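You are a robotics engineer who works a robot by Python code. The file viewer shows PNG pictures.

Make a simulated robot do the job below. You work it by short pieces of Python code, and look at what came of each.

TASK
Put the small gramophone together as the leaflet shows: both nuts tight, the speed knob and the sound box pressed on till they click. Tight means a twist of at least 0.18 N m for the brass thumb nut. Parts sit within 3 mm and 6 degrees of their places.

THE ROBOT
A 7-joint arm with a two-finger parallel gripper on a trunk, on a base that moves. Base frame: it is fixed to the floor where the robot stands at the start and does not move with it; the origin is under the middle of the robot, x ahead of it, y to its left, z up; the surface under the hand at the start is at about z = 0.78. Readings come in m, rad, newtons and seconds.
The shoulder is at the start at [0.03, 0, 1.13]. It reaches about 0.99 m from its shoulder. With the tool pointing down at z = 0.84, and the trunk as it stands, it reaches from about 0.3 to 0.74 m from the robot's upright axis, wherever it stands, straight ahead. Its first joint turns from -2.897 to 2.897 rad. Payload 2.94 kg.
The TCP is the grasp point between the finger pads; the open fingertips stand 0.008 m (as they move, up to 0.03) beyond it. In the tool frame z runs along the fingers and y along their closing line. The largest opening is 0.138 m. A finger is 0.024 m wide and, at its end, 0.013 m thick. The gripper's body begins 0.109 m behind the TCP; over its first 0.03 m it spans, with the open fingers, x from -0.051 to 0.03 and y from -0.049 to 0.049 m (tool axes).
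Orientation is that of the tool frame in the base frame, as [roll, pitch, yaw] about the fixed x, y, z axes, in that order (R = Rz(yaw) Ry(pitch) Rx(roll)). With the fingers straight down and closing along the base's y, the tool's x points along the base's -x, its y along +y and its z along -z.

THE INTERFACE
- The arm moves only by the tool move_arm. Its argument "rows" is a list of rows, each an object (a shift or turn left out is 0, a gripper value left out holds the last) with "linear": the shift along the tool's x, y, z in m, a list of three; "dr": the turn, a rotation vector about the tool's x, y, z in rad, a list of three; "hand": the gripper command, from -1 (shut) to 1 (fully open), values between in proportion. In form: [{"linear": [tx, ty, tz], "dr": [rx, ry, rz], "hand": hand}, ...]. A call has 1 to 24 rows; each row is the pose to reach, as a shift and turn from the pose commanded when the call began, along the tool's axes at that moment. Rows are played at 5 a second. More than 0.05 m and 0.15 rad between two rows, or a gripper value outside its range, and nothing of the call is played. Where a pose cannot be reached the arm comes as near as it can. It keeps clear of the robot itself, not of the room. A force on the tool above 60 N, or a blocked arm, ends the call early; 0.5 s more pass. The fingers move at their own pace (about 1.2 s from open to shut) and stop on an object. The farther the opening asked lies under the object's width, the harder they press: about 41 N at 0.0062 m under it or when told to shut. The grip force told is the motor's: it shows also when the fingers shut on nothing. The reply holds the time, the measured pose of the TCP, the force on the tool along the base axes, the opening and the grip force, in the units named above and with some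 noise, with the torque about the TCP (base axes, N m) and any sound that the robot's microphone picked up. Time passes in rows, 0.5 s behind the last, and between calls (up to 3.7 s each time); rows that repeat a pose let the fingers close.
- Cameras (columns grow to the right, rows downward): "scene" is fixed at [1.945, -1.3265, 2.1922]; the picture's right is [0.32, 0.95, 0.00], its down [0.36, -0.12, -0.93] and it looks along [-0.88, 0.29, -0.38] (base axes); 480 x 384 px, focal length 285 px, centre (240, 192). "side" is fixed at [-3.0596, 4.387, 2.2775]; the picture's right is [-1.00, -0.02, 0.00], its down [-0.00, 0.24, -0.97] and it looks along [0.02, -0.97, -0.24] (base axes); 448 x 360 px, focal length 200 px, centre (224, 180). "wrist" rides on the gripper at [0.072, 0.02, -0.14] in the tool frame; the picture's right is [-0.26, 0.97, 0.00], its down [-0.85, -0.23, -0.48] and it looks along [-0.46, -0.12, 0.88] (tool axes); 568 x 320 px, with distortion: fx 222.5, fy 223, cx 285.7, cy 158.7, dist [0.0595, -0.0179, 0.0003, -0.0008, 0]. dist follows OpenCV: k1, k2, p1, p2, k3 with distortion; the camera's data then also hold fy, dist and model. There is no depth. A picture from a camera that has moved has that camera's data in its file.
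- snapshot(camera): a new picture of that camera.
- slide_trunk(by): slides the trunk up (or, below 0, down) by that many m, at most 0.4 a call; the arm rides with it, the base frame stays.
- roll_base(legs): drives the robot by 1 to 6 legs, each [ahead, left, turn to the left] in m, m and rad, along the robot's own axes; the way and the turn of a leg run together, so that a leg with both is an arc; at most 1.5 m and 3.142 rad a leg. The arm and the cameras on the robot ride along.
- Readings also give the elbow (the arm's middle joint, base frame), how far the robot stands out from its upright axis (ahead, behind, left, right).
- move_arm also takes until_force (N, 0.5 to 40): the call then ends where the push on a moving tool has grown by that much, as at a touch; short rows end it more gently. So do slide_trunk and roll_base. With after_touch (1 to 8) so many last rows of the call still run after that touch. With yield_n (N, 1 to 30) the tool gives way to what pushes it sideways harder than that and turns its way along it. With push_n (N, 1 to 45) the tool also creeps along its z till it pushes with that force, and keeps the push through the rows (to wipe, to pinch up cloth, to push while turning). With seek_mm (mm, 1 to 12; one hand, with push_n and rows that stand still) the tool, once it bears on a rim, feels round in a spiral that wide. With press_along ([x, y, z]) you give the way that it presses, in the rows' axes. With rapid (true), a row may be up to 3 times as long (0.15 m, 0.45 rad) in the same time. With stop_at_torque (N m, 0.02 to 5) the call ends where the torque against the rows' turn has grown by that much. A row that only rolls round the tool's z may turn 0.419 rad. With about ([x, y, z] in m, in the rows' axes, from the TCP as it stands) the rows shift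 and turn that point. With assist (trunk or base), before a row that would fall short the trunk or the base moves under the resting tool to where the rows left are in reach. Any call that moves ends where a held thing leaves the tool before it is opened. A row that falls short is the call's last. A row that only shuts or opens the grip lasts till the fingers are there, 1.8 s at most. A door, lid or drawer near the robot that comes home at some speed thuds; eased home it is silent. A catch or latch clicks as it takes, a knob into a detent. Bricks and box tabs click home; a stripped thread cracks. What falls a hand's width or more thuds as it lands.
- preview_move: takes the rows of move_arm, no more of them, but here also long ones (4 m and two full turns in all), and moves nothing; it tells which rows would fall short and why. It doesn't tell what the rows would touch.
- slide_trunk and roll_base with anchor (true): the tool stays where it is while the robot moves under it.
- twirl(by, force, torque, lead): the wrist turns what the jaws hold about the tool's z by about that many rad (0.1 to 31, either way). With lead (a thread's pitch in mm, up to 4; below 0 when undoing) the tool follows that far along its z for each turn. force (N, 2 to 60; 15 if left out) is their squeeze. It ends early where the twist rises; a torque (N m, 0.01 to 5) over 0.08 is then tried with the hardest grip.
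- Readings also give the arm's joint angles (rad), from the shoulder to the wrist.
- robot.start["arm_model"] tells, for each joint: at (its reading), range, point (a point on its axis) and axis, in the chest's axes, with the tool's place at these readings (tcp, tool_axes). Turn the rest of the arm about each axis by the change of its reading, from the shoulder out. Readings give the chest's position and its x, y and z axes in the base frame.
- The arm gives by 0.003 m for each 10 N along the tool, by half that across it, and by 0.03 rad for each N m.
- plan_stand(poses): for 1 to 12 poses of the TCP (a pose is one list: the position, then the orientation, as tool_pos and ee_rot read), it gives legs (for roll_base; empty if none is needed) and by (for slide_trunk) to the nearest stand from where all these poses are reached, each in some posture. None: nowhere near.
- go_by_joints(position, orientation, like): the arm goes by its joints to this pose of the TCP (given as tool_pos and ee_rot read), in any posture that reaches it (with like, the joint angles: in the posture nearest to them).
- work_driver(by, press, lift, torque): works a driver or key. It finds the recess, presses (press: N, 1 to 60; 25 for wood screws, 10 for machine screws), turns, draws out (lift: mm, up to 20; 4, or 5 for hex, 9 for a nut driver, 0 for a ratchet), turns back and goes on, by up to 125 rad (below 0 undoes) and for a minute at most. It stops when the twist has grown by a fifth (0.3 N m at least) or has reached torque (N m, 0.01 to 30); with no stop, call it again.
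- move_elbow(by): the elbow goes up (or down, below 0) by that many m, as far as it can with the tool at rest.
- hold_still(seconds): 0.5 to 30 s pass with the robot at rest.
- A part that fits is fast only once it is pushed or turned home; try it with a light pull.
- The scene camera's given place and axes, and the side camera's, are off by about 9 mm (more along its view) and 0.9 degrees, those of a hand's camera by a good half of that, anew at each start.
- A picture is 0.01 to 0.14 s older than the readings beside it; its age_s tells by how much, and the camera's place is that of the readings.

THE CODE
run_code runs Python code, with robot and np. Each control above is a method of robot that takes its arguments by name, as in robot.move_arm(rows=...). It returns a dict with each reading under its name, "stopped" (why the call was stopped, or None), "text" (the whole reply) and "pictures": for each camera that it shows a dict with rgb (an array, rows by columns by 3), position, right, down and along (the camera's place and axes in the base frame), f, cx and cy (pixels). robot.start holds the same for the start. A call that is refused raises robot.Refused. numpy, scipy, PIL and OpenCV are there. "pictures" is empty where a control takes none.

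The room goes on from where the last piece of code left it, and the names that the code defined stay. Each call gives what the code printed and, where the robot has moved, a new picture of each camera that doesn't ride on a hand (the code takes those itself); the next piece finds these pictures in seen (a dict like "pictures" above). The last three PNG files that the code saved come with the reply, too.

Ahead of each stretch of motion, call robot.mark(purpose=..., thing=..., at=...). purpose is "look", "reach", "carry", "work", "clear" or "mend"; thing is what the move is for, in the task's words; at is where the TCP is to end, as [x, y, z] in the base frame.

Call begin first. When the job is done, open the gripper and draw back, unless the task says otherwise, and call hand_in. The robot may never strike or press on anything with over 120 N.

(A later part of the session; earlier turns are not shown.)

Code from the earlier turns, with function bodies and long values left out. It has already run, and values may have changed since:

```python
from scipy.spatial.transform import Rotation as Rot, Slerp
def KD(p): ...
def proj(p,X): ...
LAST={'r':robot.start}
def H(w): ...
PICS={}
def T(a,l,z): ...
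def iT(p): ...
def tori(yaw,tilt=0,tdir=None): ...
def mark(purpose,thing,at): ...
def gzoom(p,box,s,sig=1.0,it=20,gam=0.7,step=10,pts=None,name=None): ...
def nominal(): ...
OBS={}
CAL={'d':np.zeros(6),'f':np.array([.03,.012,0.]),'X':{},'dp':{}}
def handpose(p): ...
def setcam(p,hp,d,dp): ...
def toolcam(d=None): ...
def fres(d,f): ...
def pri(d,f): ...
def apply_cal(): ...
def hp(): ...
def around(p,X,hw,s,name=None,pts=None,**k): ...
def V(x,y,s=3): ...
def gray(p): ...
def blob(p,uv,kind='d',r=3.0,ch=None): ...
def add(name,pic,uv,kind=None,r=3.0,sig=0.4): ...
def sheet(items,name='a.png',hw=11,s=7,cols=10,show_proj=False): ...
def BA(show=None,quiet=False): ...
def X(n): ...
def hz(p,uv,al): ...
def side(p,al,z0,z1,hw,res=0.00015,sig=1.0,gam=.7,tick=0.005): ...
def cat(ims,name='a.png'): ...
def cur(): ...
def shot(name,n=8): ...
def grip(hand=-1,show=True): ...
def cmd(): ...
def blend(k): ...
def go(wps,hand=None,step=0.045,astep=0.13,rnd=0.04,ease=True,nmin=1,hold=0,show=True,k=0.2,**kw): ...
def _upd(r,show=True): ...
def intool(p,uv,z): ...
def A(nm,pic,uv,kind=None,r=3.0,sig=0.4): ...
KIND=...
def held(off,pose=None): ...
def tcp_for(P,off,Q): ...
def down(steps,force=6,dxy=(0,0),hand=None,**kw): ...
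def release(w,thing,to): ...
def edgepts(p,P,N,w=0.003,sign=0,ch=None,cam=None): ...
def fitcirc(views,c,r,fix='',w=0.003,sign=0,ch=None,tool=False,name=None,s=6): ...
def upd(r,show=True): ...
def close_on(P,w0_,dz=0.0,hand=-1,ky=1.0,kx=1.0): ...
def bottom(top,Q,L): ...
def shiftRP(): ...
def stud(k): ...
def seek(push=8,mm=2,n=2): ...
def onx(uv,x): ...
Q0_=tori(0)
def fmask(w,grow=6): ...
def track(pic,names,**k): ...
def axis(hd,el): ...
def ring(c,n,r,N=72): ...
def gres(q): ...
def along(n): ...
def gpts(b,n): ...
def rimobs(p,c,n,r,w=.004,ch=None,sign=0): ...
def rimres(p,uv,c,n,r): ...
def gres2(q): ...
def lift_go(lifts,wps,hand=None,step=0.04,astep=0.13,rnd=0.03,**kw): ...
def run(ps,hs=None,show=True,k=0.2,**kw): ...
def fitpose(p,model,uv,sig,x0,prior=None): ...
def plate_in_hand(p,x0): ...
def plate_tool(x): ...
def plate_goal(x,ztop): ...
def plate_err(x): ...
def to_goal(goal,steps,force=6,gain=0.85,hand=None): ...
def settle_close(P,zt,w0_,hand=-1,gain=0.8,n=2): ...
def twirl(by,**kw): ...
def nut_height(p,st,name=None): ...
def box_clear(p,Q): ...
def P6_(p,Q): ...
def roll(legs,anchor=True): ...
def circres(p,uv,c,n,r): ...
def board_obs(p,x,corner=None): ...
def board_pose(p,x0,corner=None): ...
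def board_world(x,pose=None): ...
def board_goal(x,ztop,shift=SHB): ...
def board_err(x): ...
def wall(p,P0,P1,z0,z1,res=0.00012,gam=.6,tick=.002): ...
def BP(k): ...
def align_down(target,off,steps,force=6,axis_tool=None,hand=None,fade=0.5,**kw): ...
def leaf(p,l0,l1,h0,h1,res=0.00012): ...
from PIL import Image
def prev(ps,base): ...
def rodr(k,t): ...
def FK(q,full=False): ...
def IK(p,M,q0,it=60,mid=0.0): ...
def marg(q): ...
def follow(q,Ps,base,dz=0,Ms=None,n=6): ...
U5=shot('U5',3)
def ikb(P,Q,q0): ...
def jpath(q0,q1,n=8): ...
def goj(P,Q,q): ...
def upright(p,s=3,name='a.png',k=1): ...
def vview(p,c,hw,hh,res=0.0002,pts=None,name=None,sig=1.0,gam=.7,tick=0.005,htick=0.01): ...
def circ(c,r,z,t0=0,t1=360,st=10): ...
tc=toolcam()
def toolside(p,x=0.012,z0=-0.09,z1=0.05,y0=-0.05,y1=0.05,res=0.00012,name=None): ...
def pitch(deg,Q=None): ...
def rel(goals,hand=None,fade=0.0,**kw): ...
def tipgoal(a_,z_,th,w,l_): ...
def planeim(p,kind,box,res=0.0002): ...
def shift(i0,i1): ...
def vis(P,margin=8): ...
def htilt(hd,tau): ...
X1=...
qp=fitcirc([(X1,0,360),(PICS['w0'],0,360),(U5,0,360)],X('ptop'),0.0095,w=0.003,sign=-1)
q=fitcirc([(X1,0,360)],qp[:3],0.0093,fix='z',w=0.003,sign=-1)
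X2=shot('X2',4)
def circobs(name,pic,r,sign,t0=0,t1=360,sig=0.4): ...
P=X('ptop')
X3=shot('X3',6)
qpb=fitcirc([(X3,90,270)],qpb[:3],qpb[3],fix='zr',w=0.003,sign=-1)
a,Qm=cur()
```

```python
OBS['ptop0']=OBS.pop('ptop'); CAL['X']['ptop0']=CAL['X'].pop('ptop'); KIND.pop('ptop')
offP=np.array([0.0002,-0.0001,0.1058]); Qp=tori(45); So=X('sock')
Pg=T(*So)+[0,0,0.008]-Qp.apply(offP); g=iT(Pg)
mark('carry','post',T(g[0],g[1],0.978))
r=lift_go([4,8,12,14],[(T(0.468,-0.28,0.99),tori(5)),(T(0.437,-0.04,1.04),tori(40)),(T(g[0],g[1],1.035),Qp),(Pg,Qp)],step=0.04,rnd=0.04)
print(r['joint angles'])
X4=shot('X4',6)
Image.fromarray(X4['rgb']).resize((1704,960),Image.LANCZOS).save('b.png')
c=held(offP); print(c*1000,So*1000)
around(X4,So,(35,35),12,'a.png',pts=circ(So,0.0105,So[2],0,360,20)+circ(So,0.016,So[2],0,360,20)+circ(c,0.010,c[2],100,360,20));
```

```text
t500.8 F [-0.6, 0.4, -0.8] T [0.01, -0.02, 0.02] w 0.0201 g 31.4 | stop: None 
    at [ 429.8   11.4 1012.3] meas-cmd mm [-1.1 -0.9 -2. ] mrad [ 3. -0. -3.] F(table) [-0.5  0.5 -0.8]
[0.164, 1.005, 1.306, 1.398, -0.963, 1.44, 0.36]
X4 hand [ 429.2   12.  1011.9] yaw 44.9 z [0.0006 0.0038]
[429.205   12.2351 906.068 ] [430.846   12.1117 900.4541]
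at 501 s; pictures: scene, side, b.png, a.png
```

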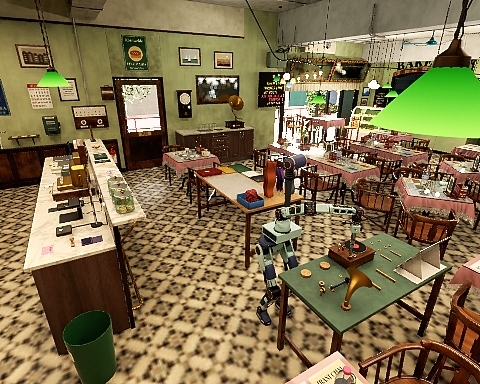

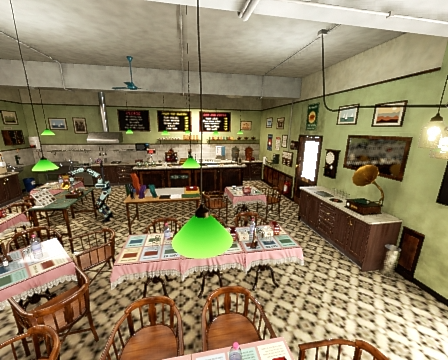

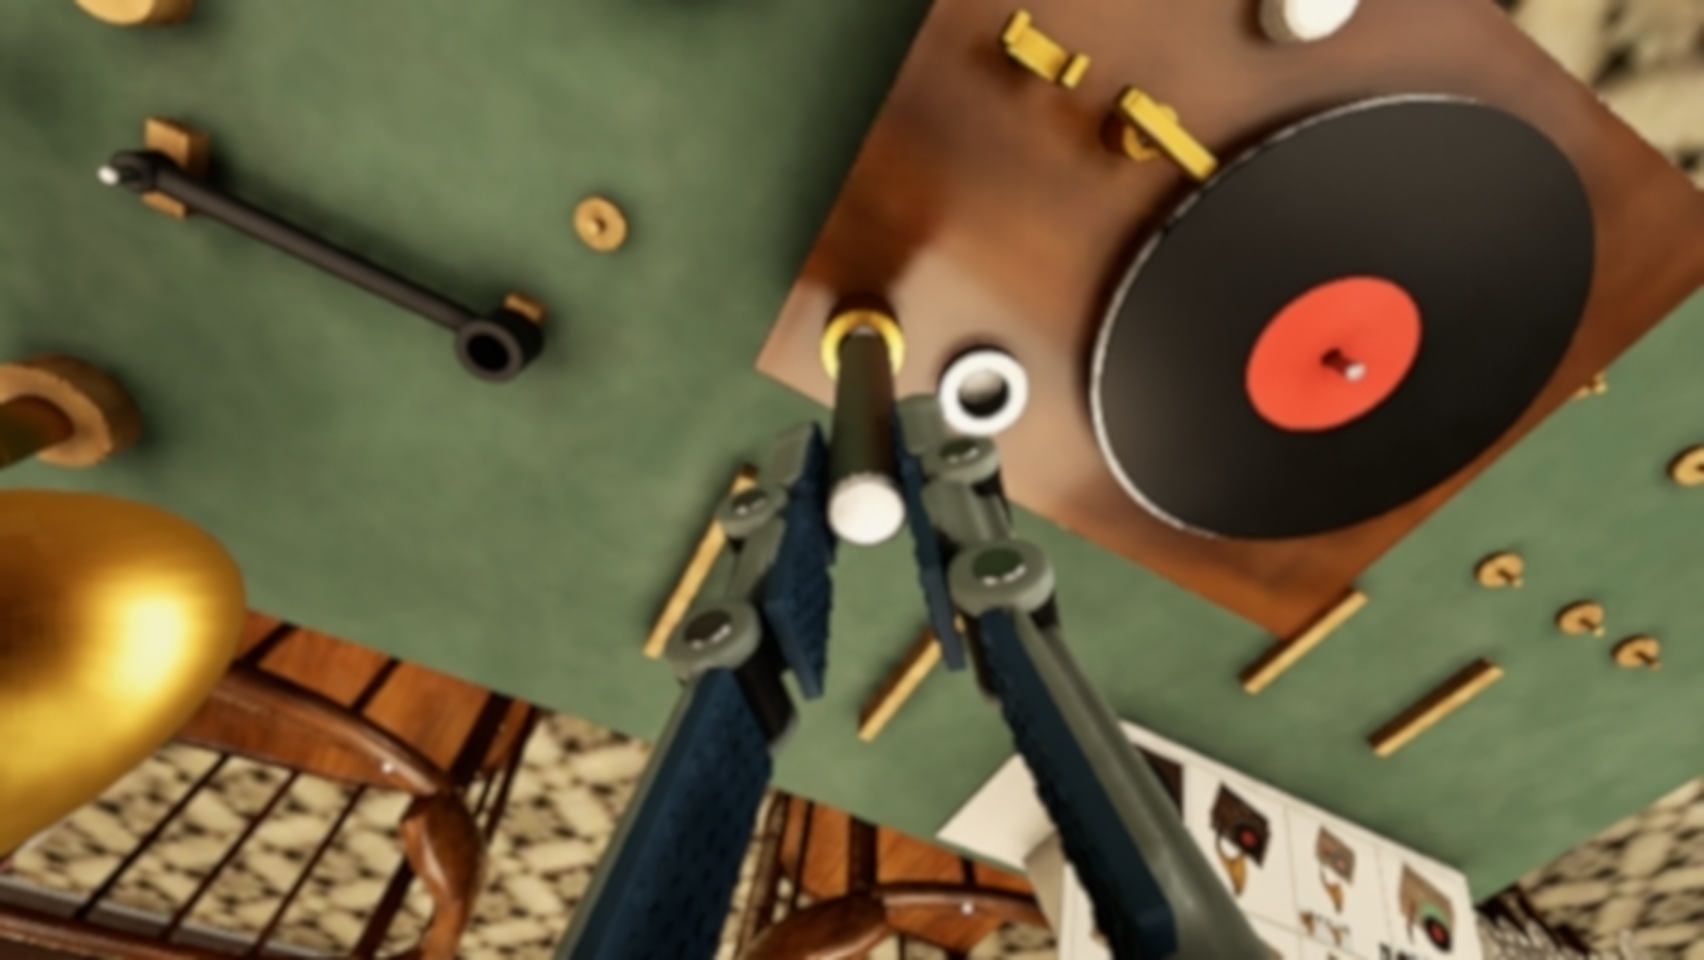

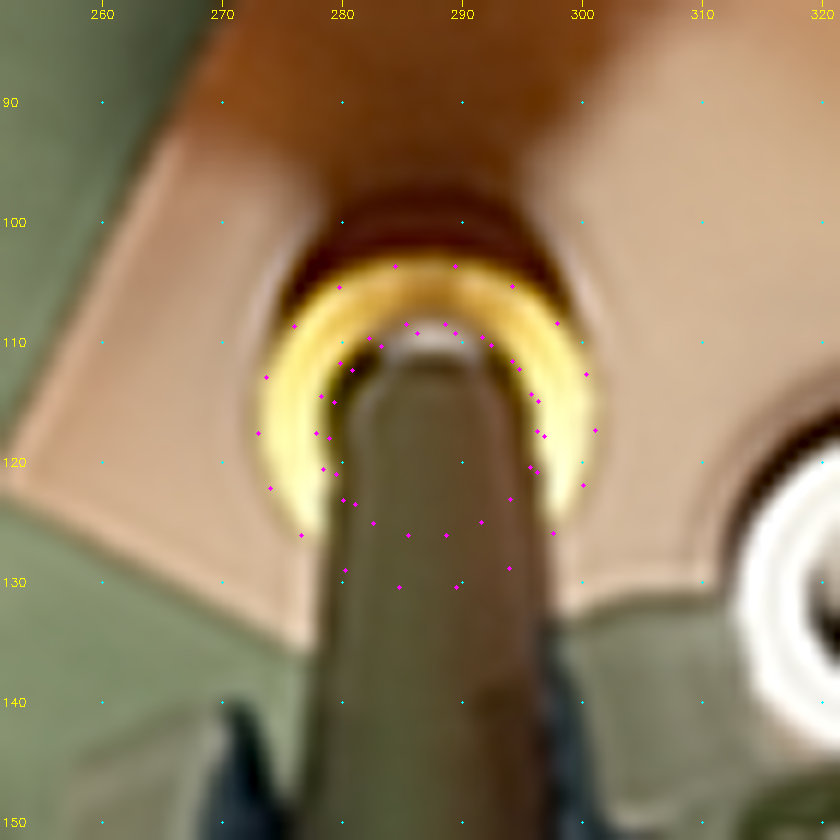

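```python
q=fitcirc([(X4,120,330)],X('sock'),0.016,fix='z',w=0.002,sign=-1,ch=(0,1,0)); add('sock','X4',proj(X4,T(*q[:3])),None,sig=0.5)
circobs('hub','X4',0.010,1); KIND.update(fkL=('b',3),fkR=('b',3))
track('X4',['apin','stip'],show=['sock','hub','stip','apin'])
c=held(offP); print(c*1000)
a,Qm=cur(); print('socket in tool',(Qm.inv().apply(CAL['X']['sock']-a)*1000).round(1))
# post's side edges in the tool frame
g_=X4['f32'].mean(2)
for z in (0.05,0.07,0.085,0.095):
    Pm=np.array([[0,-0.01,z],[0,0.01,z]]); o=np.array(tc['position']) if False else np.array(toolcam()['position']); d=-o*[1,1,0]; d/=np.linalg.norm(d); n=np.array([-d[1],d[0],0])
    Pm=np.array([[0,0,z]]*2)+0.01*np.array([n,-n]); uv,ok=edgepts(X4,Pm,np.array([n,-n]),0.003,0,None,toolcam())
    if len(uv)==2: print(z,(uv-proj(toolcam(),Pm)).round(1).tolist())
```

```text
circle [429.74  11.69 900.45  15.39] mad 0.18 84
circle [ 546.72 -136.18  819.78    9.67] mad 0.31 144
sock      [430.8  12.1 900.4] sd [0.4 0.3 0.6] Q8:0.7 Q9:0.3 R3:0.2 S3:0.7 U3:0.3 U4:0.5 U5:0.5 X4:0.1
hub       [ 548.  -135.9  819.7] sd [0.3 0.3 0.5] U1:0.2 Q1:0.1 Q8:0.1 F3:0.0 U4:0.0 U5:0.1 w0:0.3 H3:0.3 K2:0.2 N4:0.1 X1:0.2 X2:0.2 X3:0.0 X4:0.2
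stip      [348.1 173.8 906.1] sd [0.2 0.2 0.4] O3:0.1 N7:0.3 N6:0.1 P4:0.2 P7:0.1 R3:0.2 R4:0.2 X4:0.2
apin      [ 547.8 -294.   820. ] sd [0.5 0.5 0.6] w0:0.2 U5:0.1 U4:0.1 D3:0.1 C1:0.1 H3:0.1 K1:0.2 N4:0.2 R3:0.1 U3:0.1 M3:0.1 X1:0.1 X4:0.1
X4 hand [ 430.    12.4 1012.2] z [0.001  0.0043] res {'apin': 0.1, 'stip': 0.2}
[430.0389  12.6179 906.3633]
socket in tool [  0.   -1.  111.7]
0.05 [[-0.1, 0.0], [-0.2, 0.0]]
0.07 [[0.1, -0.0], [-0.6, 0.0]]
0.085 [[0.4, -0.0], [-0.8, 0.0]]
0.095 [[0.2, -0.0], [-0.4, 0.0]]
at 501 s; pictures: a.png
```

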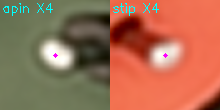

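```python
r=align_down(X('sock'),offP,[1.5,2,2,2,3,4,4,4,4,3,3,2,2,2],force=5)
```

```text
error [ 0.8 -0.5 -5.9] tracking [-0.7  0.2 -1.7] righting mrad [0. 0. 0.]
t502.8 F [-1.0, 0.5, -0.8] T [0.01, -0.01, -0.01] w 0.0201 g 31.6 | stop: stopped in row 8: the force on the tool changed by as much as was asked; the commanded pose now lies on the row's line, as far along as the tool got 
    at [ 430.3   11.8 1001.3] meas-cmd mm [-0.8  0.   0. ] mrad [ 2. -0. -2.] F(table) [-0.9  0.7 -0.8]
    went down 10.9 of 38.5; held point [430.2  11.8 895.5]
at 503 s; pictures: scene, side
```

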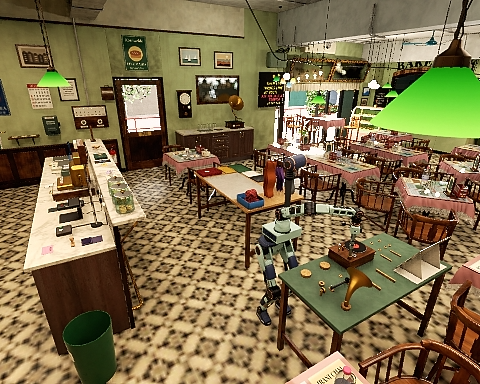

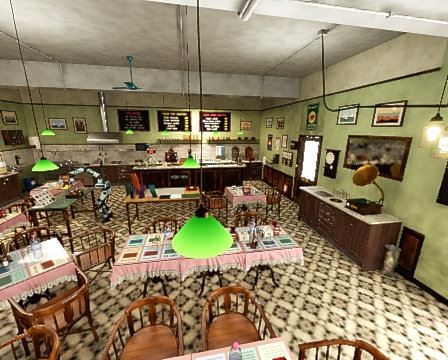

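```python
X5=shot('X5',6)
q=fitcirc([(X5,120,330)],X('sock'),0.0154,fix='z',w=0.002,sign=-1,ch=(0,1,0)); add('sock','X5',proj(X5,T(*q[:3])),None,sig=0.5)
circobs('hub','X5',0.010,1)
track('X5',['apin','stip'],show=['sock'])
a,Qm=cur(); st=Qm.inv().apply(CAL['X']['sock']-a); print('socket in tool',(st*1000).round(1))
c=held(np.array([0.0002,-0.0001,st[2]]))
around(X5,So,(25,25),16,'a.png',pts=circ(So,0.016,So[2],0,360,20)+circ(c,0.010,c[2],100,360,20));
around(X3,qpb[:3],(25,25),16,'b.png',pts=circ(qpb,0.0202,qpb[2],0,360,20)+circ(qpb,0.010,qpb[2],60,300,20));
```

```text
X5 hand [ 429.9   10.8 1001.7] yaw 44.9 z [0.0006 0.0037]
circle [430.69  11.11 900.45  15.28] mad 0.23 84
circle [ 547.65 -136.68  819.75    9.89] mad 0.29 144
sock      [430.9  12.  900.3] sd [0.3 0.3 0.5] Q8:0.7 Q9:0.3 R3:0.2 S3:0.7 U3:0.2 U4:0.5 U5:0.5 X4:0.1 X5:0.2
X5 hand [ 430.2   11.5 1001.7] z [0.0006 0.0045] res {'apin': 0.1, 'stip': 0.1}
socket in tool [ -0.5  -0.4 101.4]
at 503 s; pictures: a.png, b.png
```

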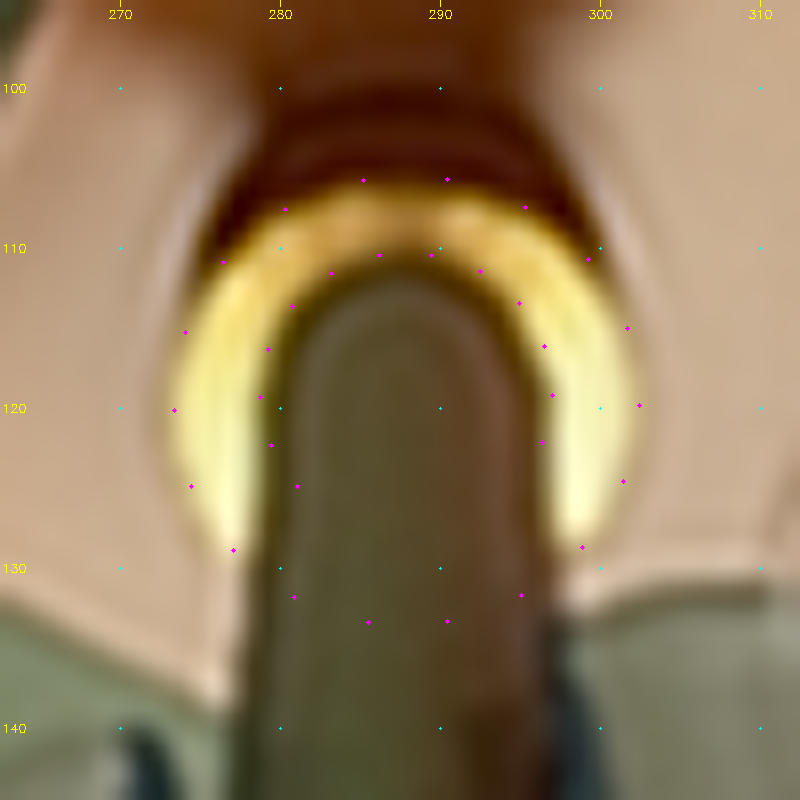

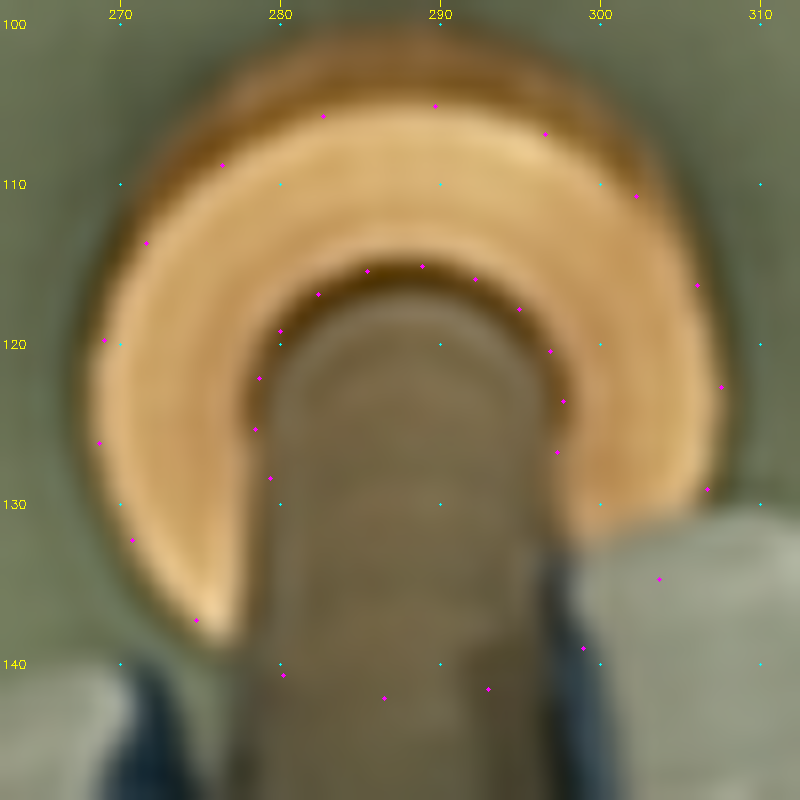

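```python
z0=hp()[2]; r=seek(6,2); print('sank',(z0-hp()[2])*1000)
```

```text
t517.4 F [-0.1, -1.1, -0.1] T [0.02, 0.02, 0.01] w 0.0201 g 32.1 | stop: stopped in row 2: it sank and bears again, or is held from two sides; the commanded pose is now the measured one the tool went since the first touch: [-0.0005, 0.0017, -0.0285]
    at [429.6  12.3 973.2] meas-cmd mm [ -1.4   0.6 -28.1] mrad [ -3. -10. -22.] F(table) [0.3 0.5 4.2]
    moved [ -0.6   0.8 -28.5]
sank 28.526740706310672
at 517 s; pictures: scene, side
```

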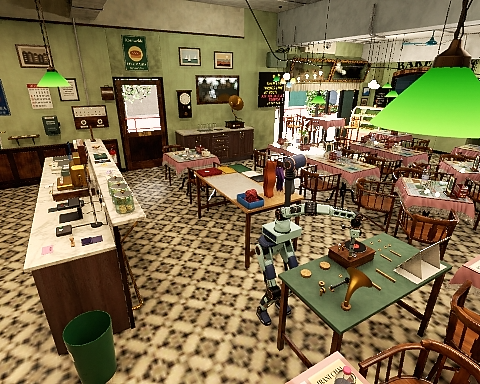

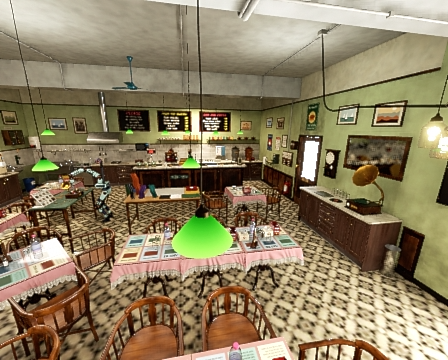

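```python
a,Q=cmd(); release(0.032,'post',a+[0,0,0.05])
Hb=X('hub'); Qa=tori(90)
mark('reach','tone arm',T(Hb[0],Hb[1],0.831))
h=hp()
r=go([(a+[0,0,0.05],Q),(T(0.49,-0.07,1.01),tori(70)),(T(Hb[0]-0.004,Hb[1],0.93),Qa),(T(Hb[0],Hb[1],0.868),Qa)],hand=lambda t:H(0.032+0.014*min(1,max(0,t*3-0.8))),step=0.04,rnd=0.03)
print(r['joint angles'])
X6=shot('X6',6); circobs('hub','X6',0.0102,1)
track('X6',['apin'],show=['hub','apin'])
Image.fromarray(X6['rgb']).resize((1704,960),Image.LANCZOS).save('b.png')
```

```text
t521.2 F [-0.4, 0.5, 0.2] T [0.01, -0.02, -0.05] w 0.0458 g 0.0 | stop: None 
    at [ 547.7 -135.5  866.2] meas-cmd mm [-0.3  0.4 -1.8] mrad [-3.  5. -4.] F(table) [-0.3  0.6  0.2]
[0.337, 1.283, 1.182, 1.234, -1.157, 1.323, -0.752]
X6 hand [ 547.  -136.4  865.7] yaw 89.8 z [-0.0041 -0.0028]
circle [ 547.65 -136.43  819.74   10.23] mad 0.15 144
hub       [ 548.  -136.   819.7] sd [0.3 0.3 0.4] U1:0.2 Q1:0.2 Q8:0.1 F3:0.0 U4:0.0 U5:0.1 w0:0.2 H3:0.3 K2:0.2 N4:0.1 X1:0.2 X2:0.2 X3:0.1 X4:0.2 X5:0.1 X6:0.1
apin      [ 547.8 -294.1  820. ] sd [0.5 0.5 0.6] w0:0.2 U5:0.1 U4:0.1 D3:0.1 C1:0.2 H3:0.1 K1:0.2 N4:0.2 R3:0.1 U3:0.1 M3:0.1 X1:0.1 X4:0.1 X5:0.1
X6 hand [ 547.2 -136.1  865.8] z [-0.0041 -0.0027] res {}
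at 521 s; pictures: scene, side, b.png
```

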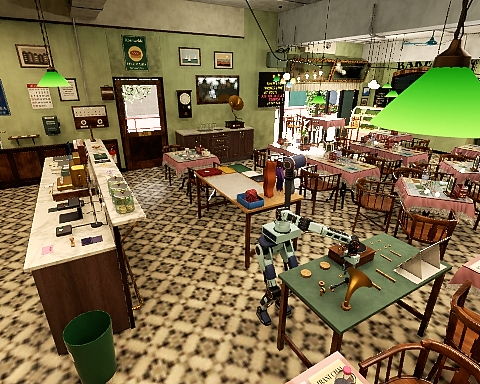

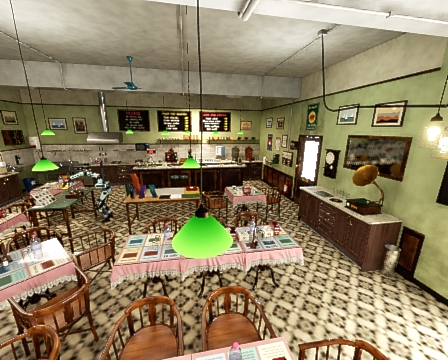

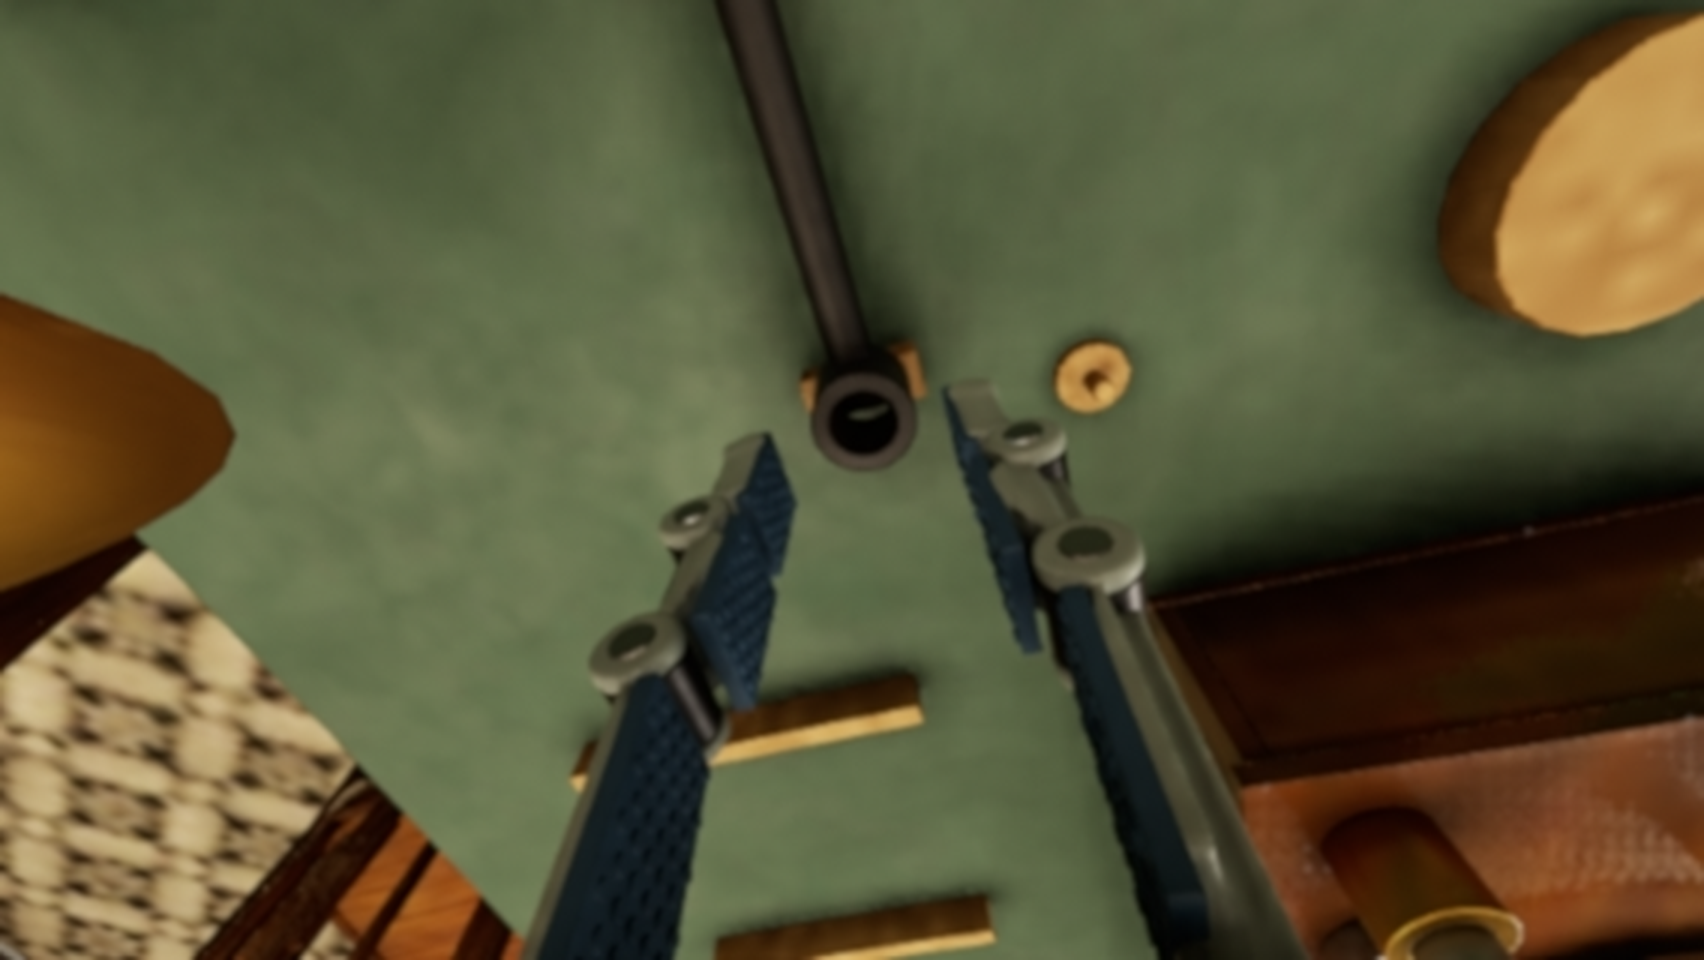

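```python
Hb=X('hub'); h=hp()
gs=[((Hb[0],Hb[1],z),Qa) for z in (0.856,0.843,0.834,0.8305,0.8305,0.8305,0.8305,0.8305)]
r=rel(gs,[H(0.044),H(0.042),H(0.040),H(0.039),H(0.037),H(0.025),H(0.025),H(0.025)],fade=0.4)
X7=shot('X7',6)
a,Qm=cur(); ht=Qm.inv().apply(T(*Hb)-a); print((ht*1000).round(1))
qt=fitcirc([(X7,0,360)],ht,0.0102,fix='z',w=0.002,sign=1,tool=True,name='a.png',s=12)
Image.fromarray(X7['rgb']).resize((1704,960),Image.LANCZOS).save('b.png')
```

```text
t523.5 F [0.1, -0.8, 0.2] T [-0.03, -0.03, 0.03] w 0.032 g 40.3 | stop: None 
    at [ 548.2 -134.8  830.6] meas-cmd mm [-0.1  1.  -1. ] mrad [3. 1. 3.] F(table) [ 0.1 -0.2  0. ]
X7 hand [ 547.2 -135.1  830.6] yaw 90.2 z [0.0001 0.0047]
[ 1.  -0.8 10.9]
circle [ 0.37 -0.24 10.89 10.45] mad 0.15 144
at 524 s; pictures: scene, side, a.png, b.png
```

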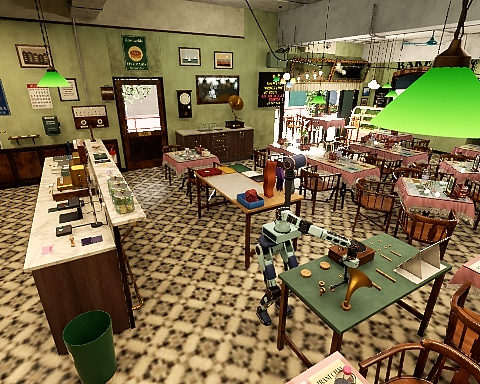

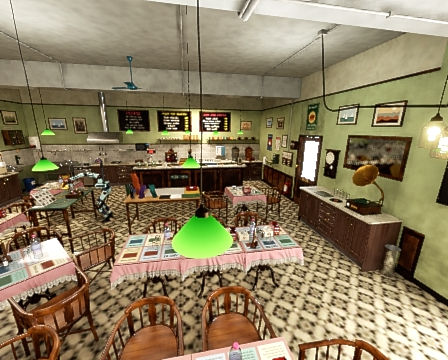

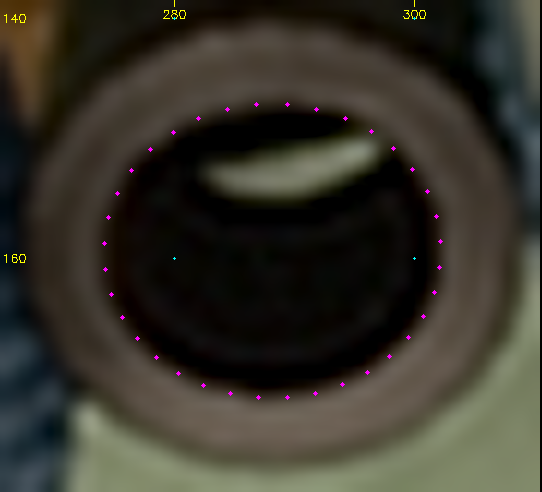

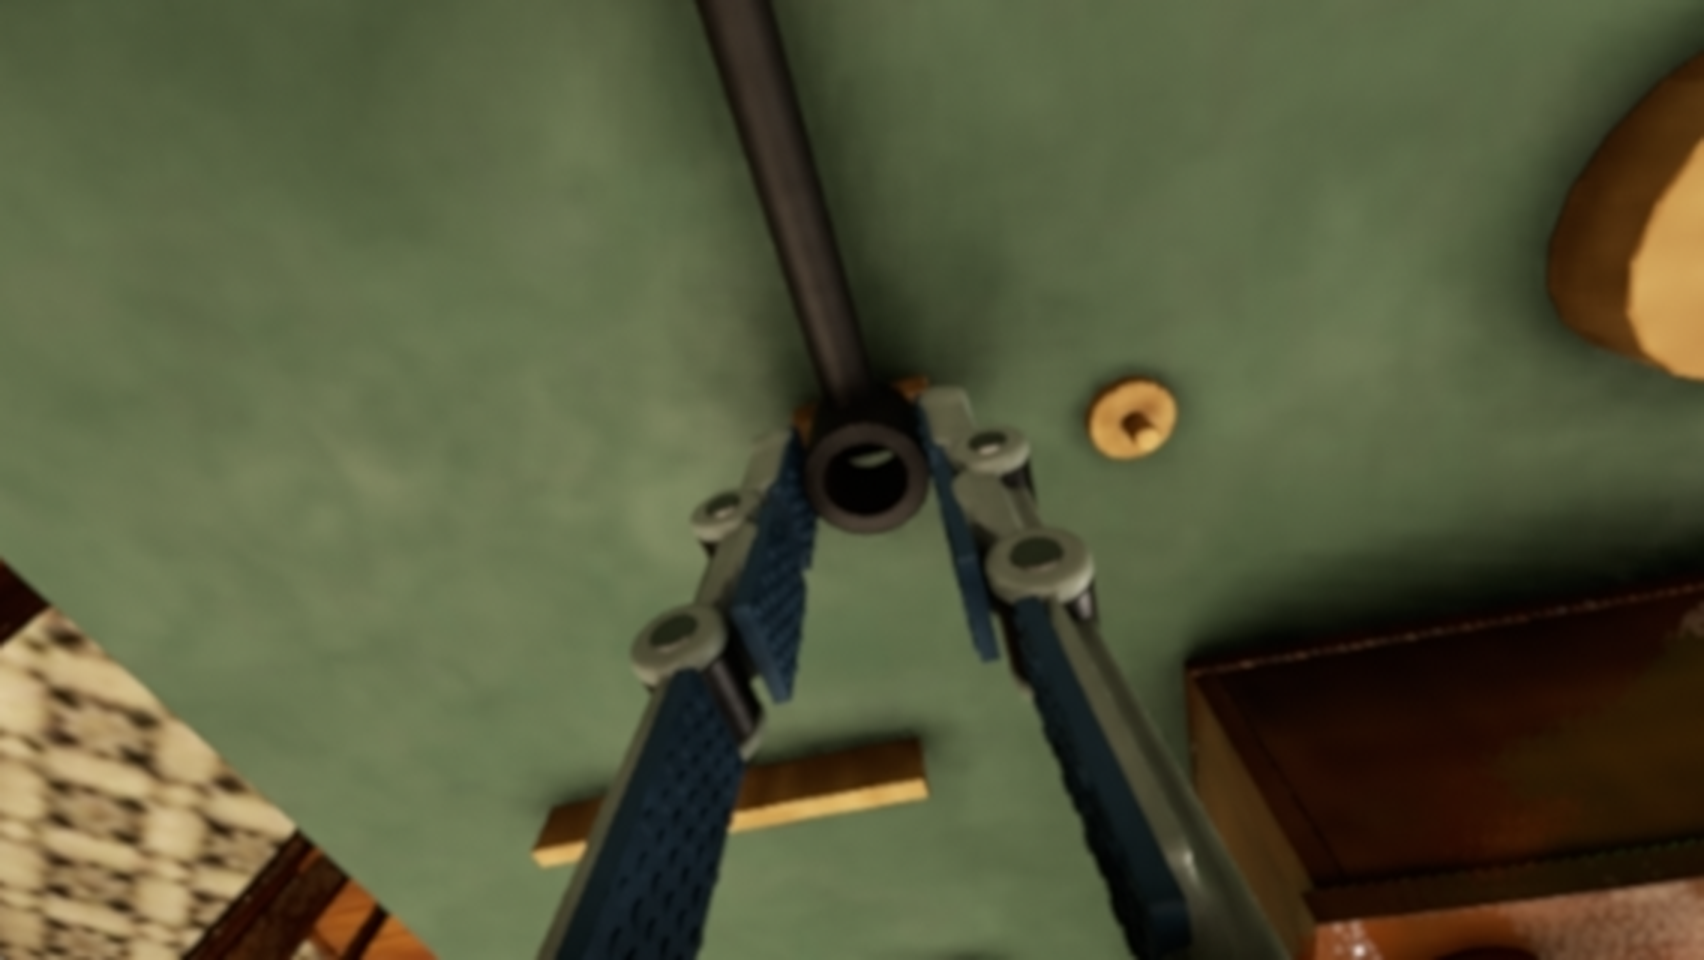

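```python
for n in('hub','apin'): OBS[n+'0']=OBS.pop(n); CAL['X'][n+'0']=CAL['X'].pop(n); KIND.pop(n,None)
offA=np.array([0.0004,-0.0002,0.0369]); Qb=tori(0.7)
mark('carry','tone arm',T(0.4309,0.012,0.9373))
r=lift_go([4,8,14],[(T(0.535,-0.125,0.96),tori(75)),(T(0.46,-0.06,1.025),tori(15)),(T(0.437,-0.018,1.024),Qb)],step=0.04,rnd=0.04)
print(r['joint angles'])
X8=shot('X8',6)
Image.fromarray(X8['rgb']).resize((1704,960),Image.LANCZOS).save('b.png')
So=X('sock'); pt=np.r_[So[:2],0.9753]
around(X8,pt,(35,45),9,'a.png',pts=circ(pt,0.0093,pt[2],0,360,20)+circ(So,0.016,So[2],0,360,20));
```

```text
t527.4 F [-0.4, 0.1, -0.3] T [-0.01, -0.03, -0.04] w 0.032 g 39.6 | stop: None 
    at [ 438.7  -17.2 1022. ] meas-cmd mm [ 1.7  0.8 -2. ] mrad [-1.  6. -0.] F(table) [-0.4  0.2 -0.3]
[0.182, 0.874, 1.147, 1.412, -0.792, 1.361, 0.998]
X8 hand [ 438.2  -17.5 1022.1] yaw 0.7 z [-0.0056 -0.0009]
at 527 s; pictures: scene, side, b.png, a.png
```

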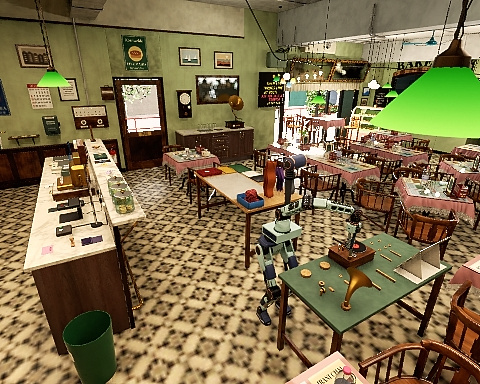

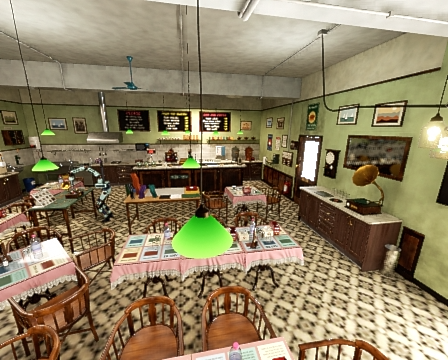

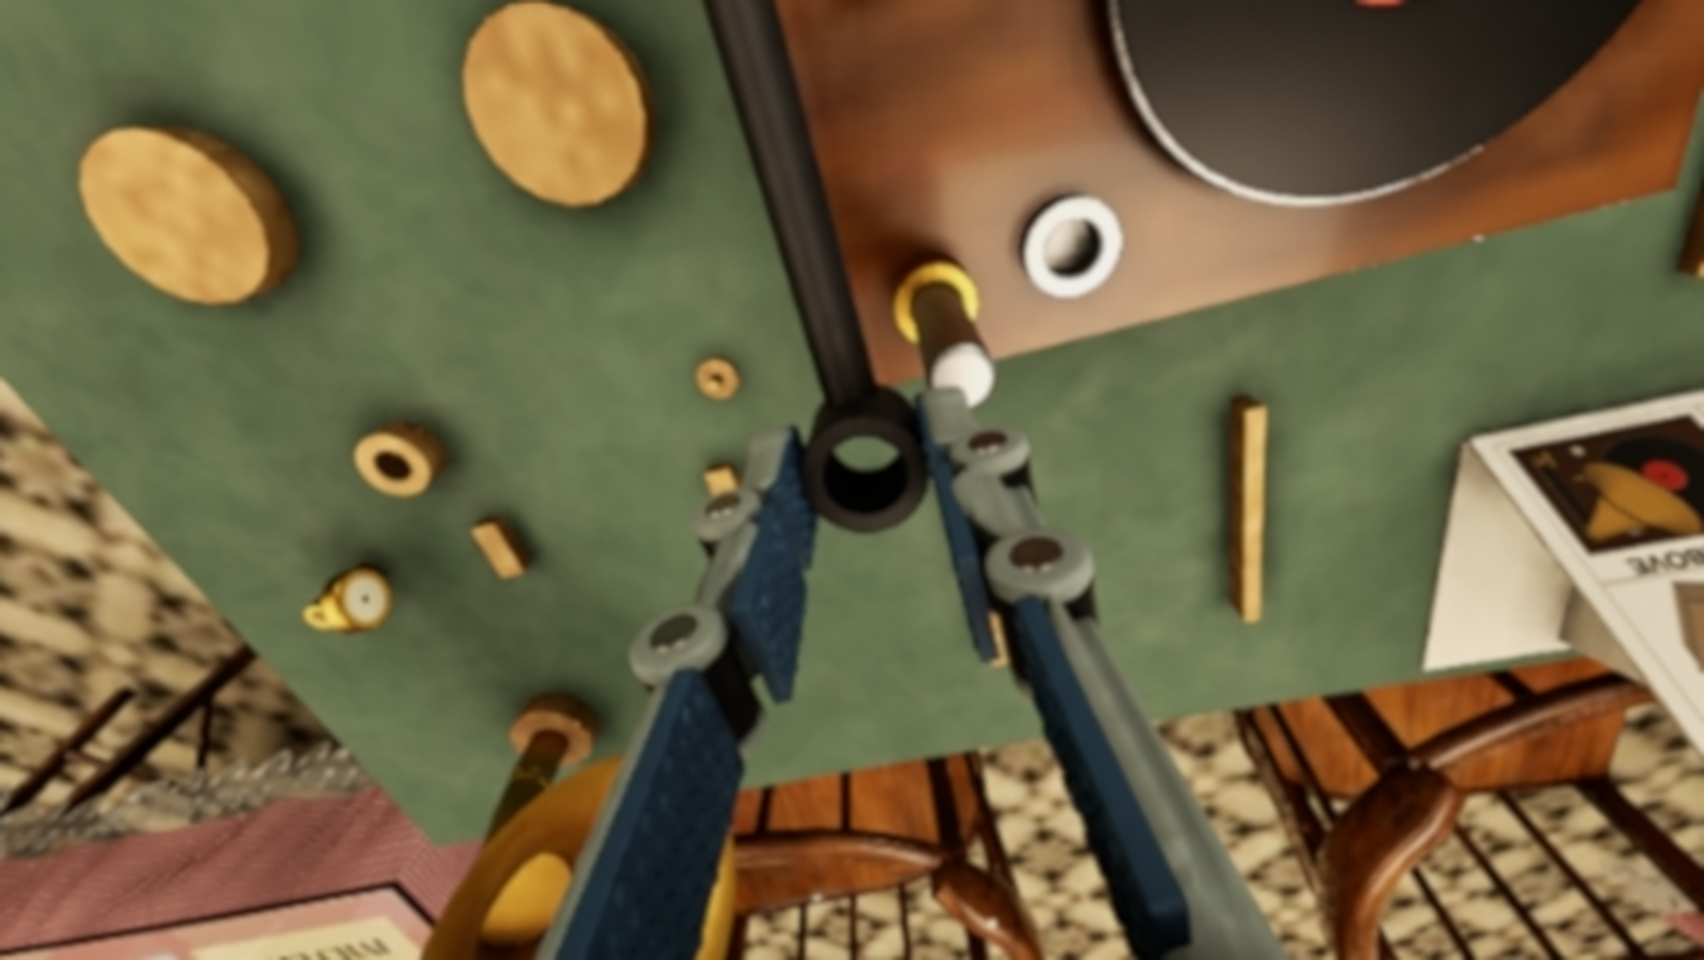

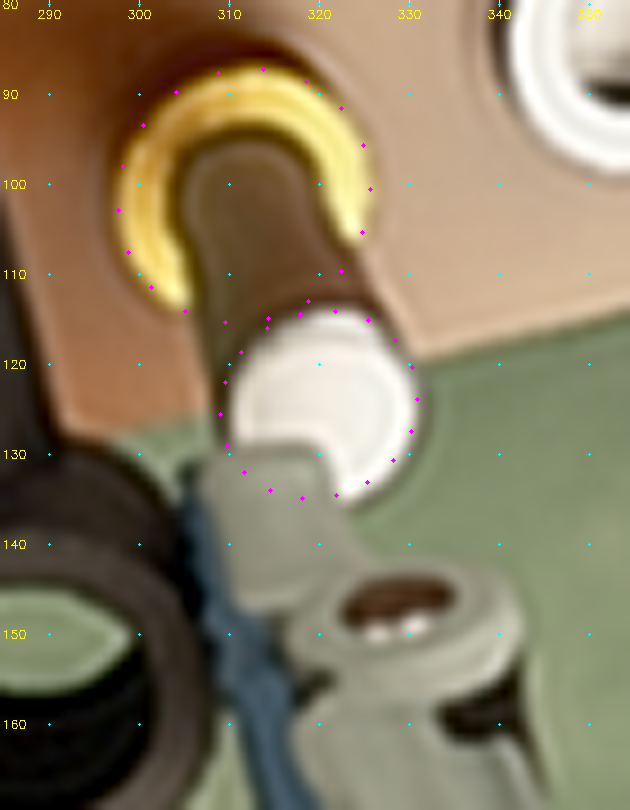

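```python
q=fitcirc([(X8,90,290)],X('sock'),0.0154,fix='z',w=0.002,sign=-1,ch=(0,1,0)); add('sock','X8',proj(X8,T(*q[:3])),None,sig=0.5)
track('X8',['sbc'],show=['sock','sbc'])
qpt=fitcirc([(X8,20,280)],pt,0.0092,fix='z',w=0.002,sign=-1)
qt2=fitcirc([(X8,0,360)],qt[:3],0.01045,fix='z',w=0.0015,sign=0,tool=True)
qb2=fitcirc([(X8,130,250)],[0.0004,-0.0002,0.0369],0.0105,fix='zr',w=0.002,sign=-1,tool=True,name='a.png',s=12)
qb1=fitcirc([(X7,160,220)],[0.0004,-0.0002,0.0369],0.0105,fix='zr',w=0.002,sign=-1,tool=True)
def barw(p):
    g=p['f32'].sum(2); out=[]
    for v in (3,40,80,115):
        u0=int(246+v*0.30); row=g[v,u0-22:u0+22]; d=np.abs(np.gradient(row)); iL=d[:22].argmax(); iR=22+d[22:].argmax()
        f=lambda i:(d[i-1:i+2]*np.arange(i-1,i+2)).sum()/d[i-1:i+2].sum()+u0-22
        out.append((v,round(f(iL),1),round(f(iR),1)))
    return out
print(barw(X7)); print(barw(X8))
Image.fromarray(np.hstack([gzoom(p,(220,0,320,190),5) for p in (X7,X8)])).save('b.png')
```

```text
circle [430.82  11.86 900.33  15.58] mad 0.20 80
sock      [430.9  12.  900.3] sd [0.3 0.3 0.5] Q8:0.7 Q9:0.3 R3:0.2 S3:0.7 U3:0.2 U4:0.5 U5:0.5 X4:0.2 X5:0.2 X8:0.1
sbc       [ 547.5 -370.8  816.2] sd [1.  1.2 0.8] U5:0.1 U4:0.1 D3:0.1 w0:0.1 C1:0.0 H3:0.1 K1:0.0 N4:0.2 R3:0.1 U3:0.0 M3:0.1 X8:0.2
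X8 hand [ 438.3  -17.4 1022.2] z [-0.0053 -0.0011] res {'sbc': 0.2}
circle [431.85  12.36 975.3    8.8 ] mad 0.34 104
circle [ 1.6  -0.08 10.89 10.67] mad 0.19 144
circle [-0.44 -0.25 36.9  10.5 ] mad 0.20 48
circle [ 0.87 -0.35 36.9  10.5 ] mad 0.12 24
[(3, np.float64(232.0), np.float64(257.3)), (40, np.float64(244.1), np.float64(267.8)), (80, np.float64(257.0), np.float64(278.8)), (115, np.float64(268.0), np.float64(284.9))]
[(3, np.float64(234.8), np.float64(258.9)), (40, np.float64(245.9), np.float64(268.8)), (80, np.float64(258.1), np.float64(278.9)), (115, np.float64(268.9), np.float64(288.1))]
at 527 s; pictures: a.png, b.png
```

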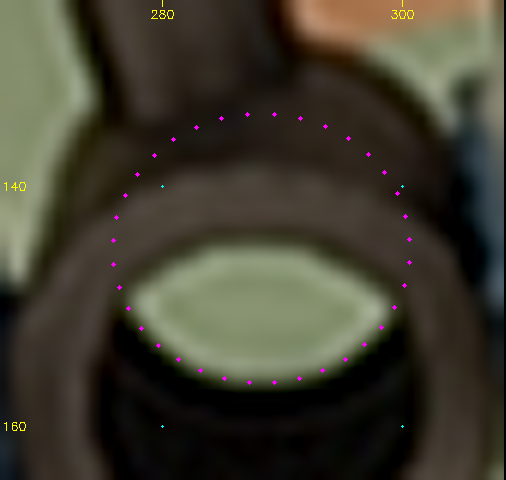

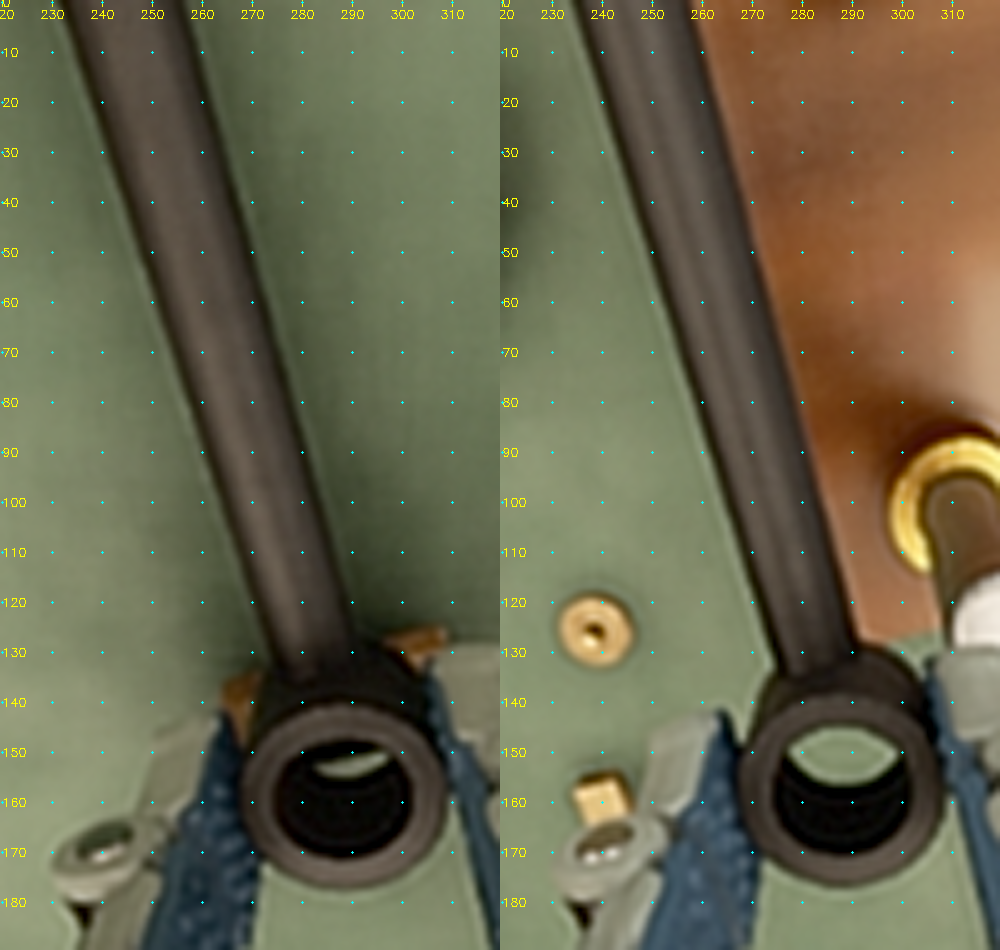

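```python
offA=np.array([-0.0009,-0.00025,0.0369]); sag=np.radians(5)
Qc=Qb*Rot.from_rotvec([0,sag,0]); print(iT(Qc.apply([-np.sin(sag),0,np.cos(sag)])))
pt=np.array([0.4315,0.0122,0.9753])
Pg=T(*pt)+[0,0,0.005]-Qc.apply(offA)
r=go([(Pg+[0,0,0.004],Qc),(Pg,Qc)],step=0.014,astep=0.04,rnd=0.004)
X9=shot('X9',6)
q=fitcirc([(X9,100,260)],X('sock'),0.0154,fix='z',w=0.002,sign=-1,ch=(0,1,0),name='a.png')
qt2=fitcirc([(X9,0,360)],qt[:3],0.01045,fix='z',w=0.002,sign=0,tool=True)
print(barw(X9)); print(held(offA)*1000)
Image.fromarray(np.hstack([gzoom(p,(230,60,340,190),7) for p in (X8,X9)])).save('b.png')
```

```text
[-0.  0. -1.]
t528.7 F [-1.6, 1.0, -1.4] T [0.0, -0.07, 0.0] w 0.032 g 39.7 | stop: None 
    at [ 434.    12.8 1016.2] meas-cmd mm [ 0.2  0.4 -0.9] mrad [ 0. -5.  4.] F(table) [-1.4  1.3 -1.4]
X9 hand [ 434.8   12.7 1016.2] yaw 0.8 z [-0.0799 -0.0012]
circle [432.21  10.51 900.31  17.51] mad 0.22 49
circle [ 1.57 -0.12 10.89 10.66] mad 0.17 144
Traceback (most recent call last):
  File "code185", line 9, in <module>
    print(barw(X9)); print(held(offA)*1000)
          ~~~~^^^^
  File "code184", line 12, in barw
    out.append((v,round(f(iL),1),round(f(iR),1)))
                                       ~^^^^
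  File "code184", line 11, in <lambda>
    f=lambda i:(d[i-1:i+2]*np.arange(i-1,i+2)).sum()/d[i-1:i+2].sum()+u0-22
                ~~~~~~~~~~^~~~~~~~~~~~~~~~~~~
ValueError: operands could not be broadcast together with shapes (2,) (3,)
at 529 s; pictures: scene, side, a.png
```

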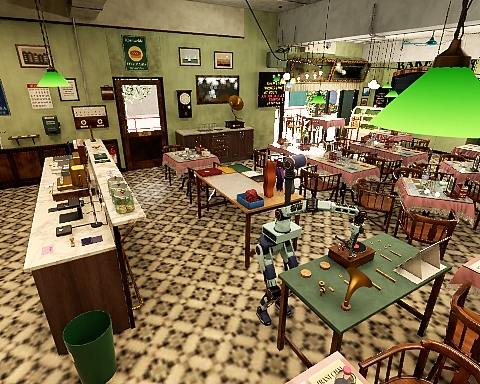

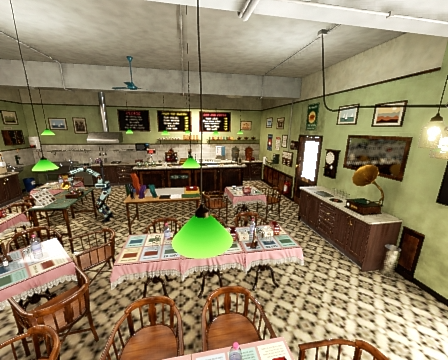

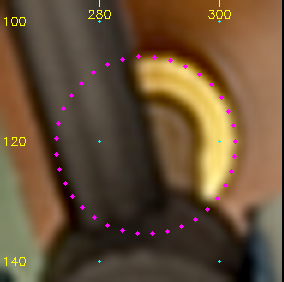

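```python
q=fitcirc([(X9,85,165)],X('sock'),0.0155,fix='zr',w=0.002,sign=-1,ch=(0,1,0)); add('sock','X9',proj(X9,T(*q[:3])),None,sig=0.6)
track('X9',['sbc'],show=['sock'])
c=held(offA); print(c*1000)
around(X9,(0.431,0.012,0.97),(35,45),11,'b.png',pts=circ(pt,0.0093,pt[2],0,360,15)+circ(So,0.016,So[2],0,360,20));
```

```text
circle [430.58  12.16 900.31  15.5 ] mad 0.19 32
sock      [430.8  12.  900.3] sd [0.3 0.3 0.5] Q8:0.7 Q9:0.3 R3:0.2 S3:0.7 U3:0.3 U4:0.5 U5:0.5 X4:0.1 X5:0.2 X8:0.1 X9:0.2
X9 hand [ 434.8   12.6 1016.2] z [-0.0801 -0.0012] res {'sbc': 0.2}
[432.7025  12.269  979.3604]
at 529 s; pictures: a.png, b.png
```

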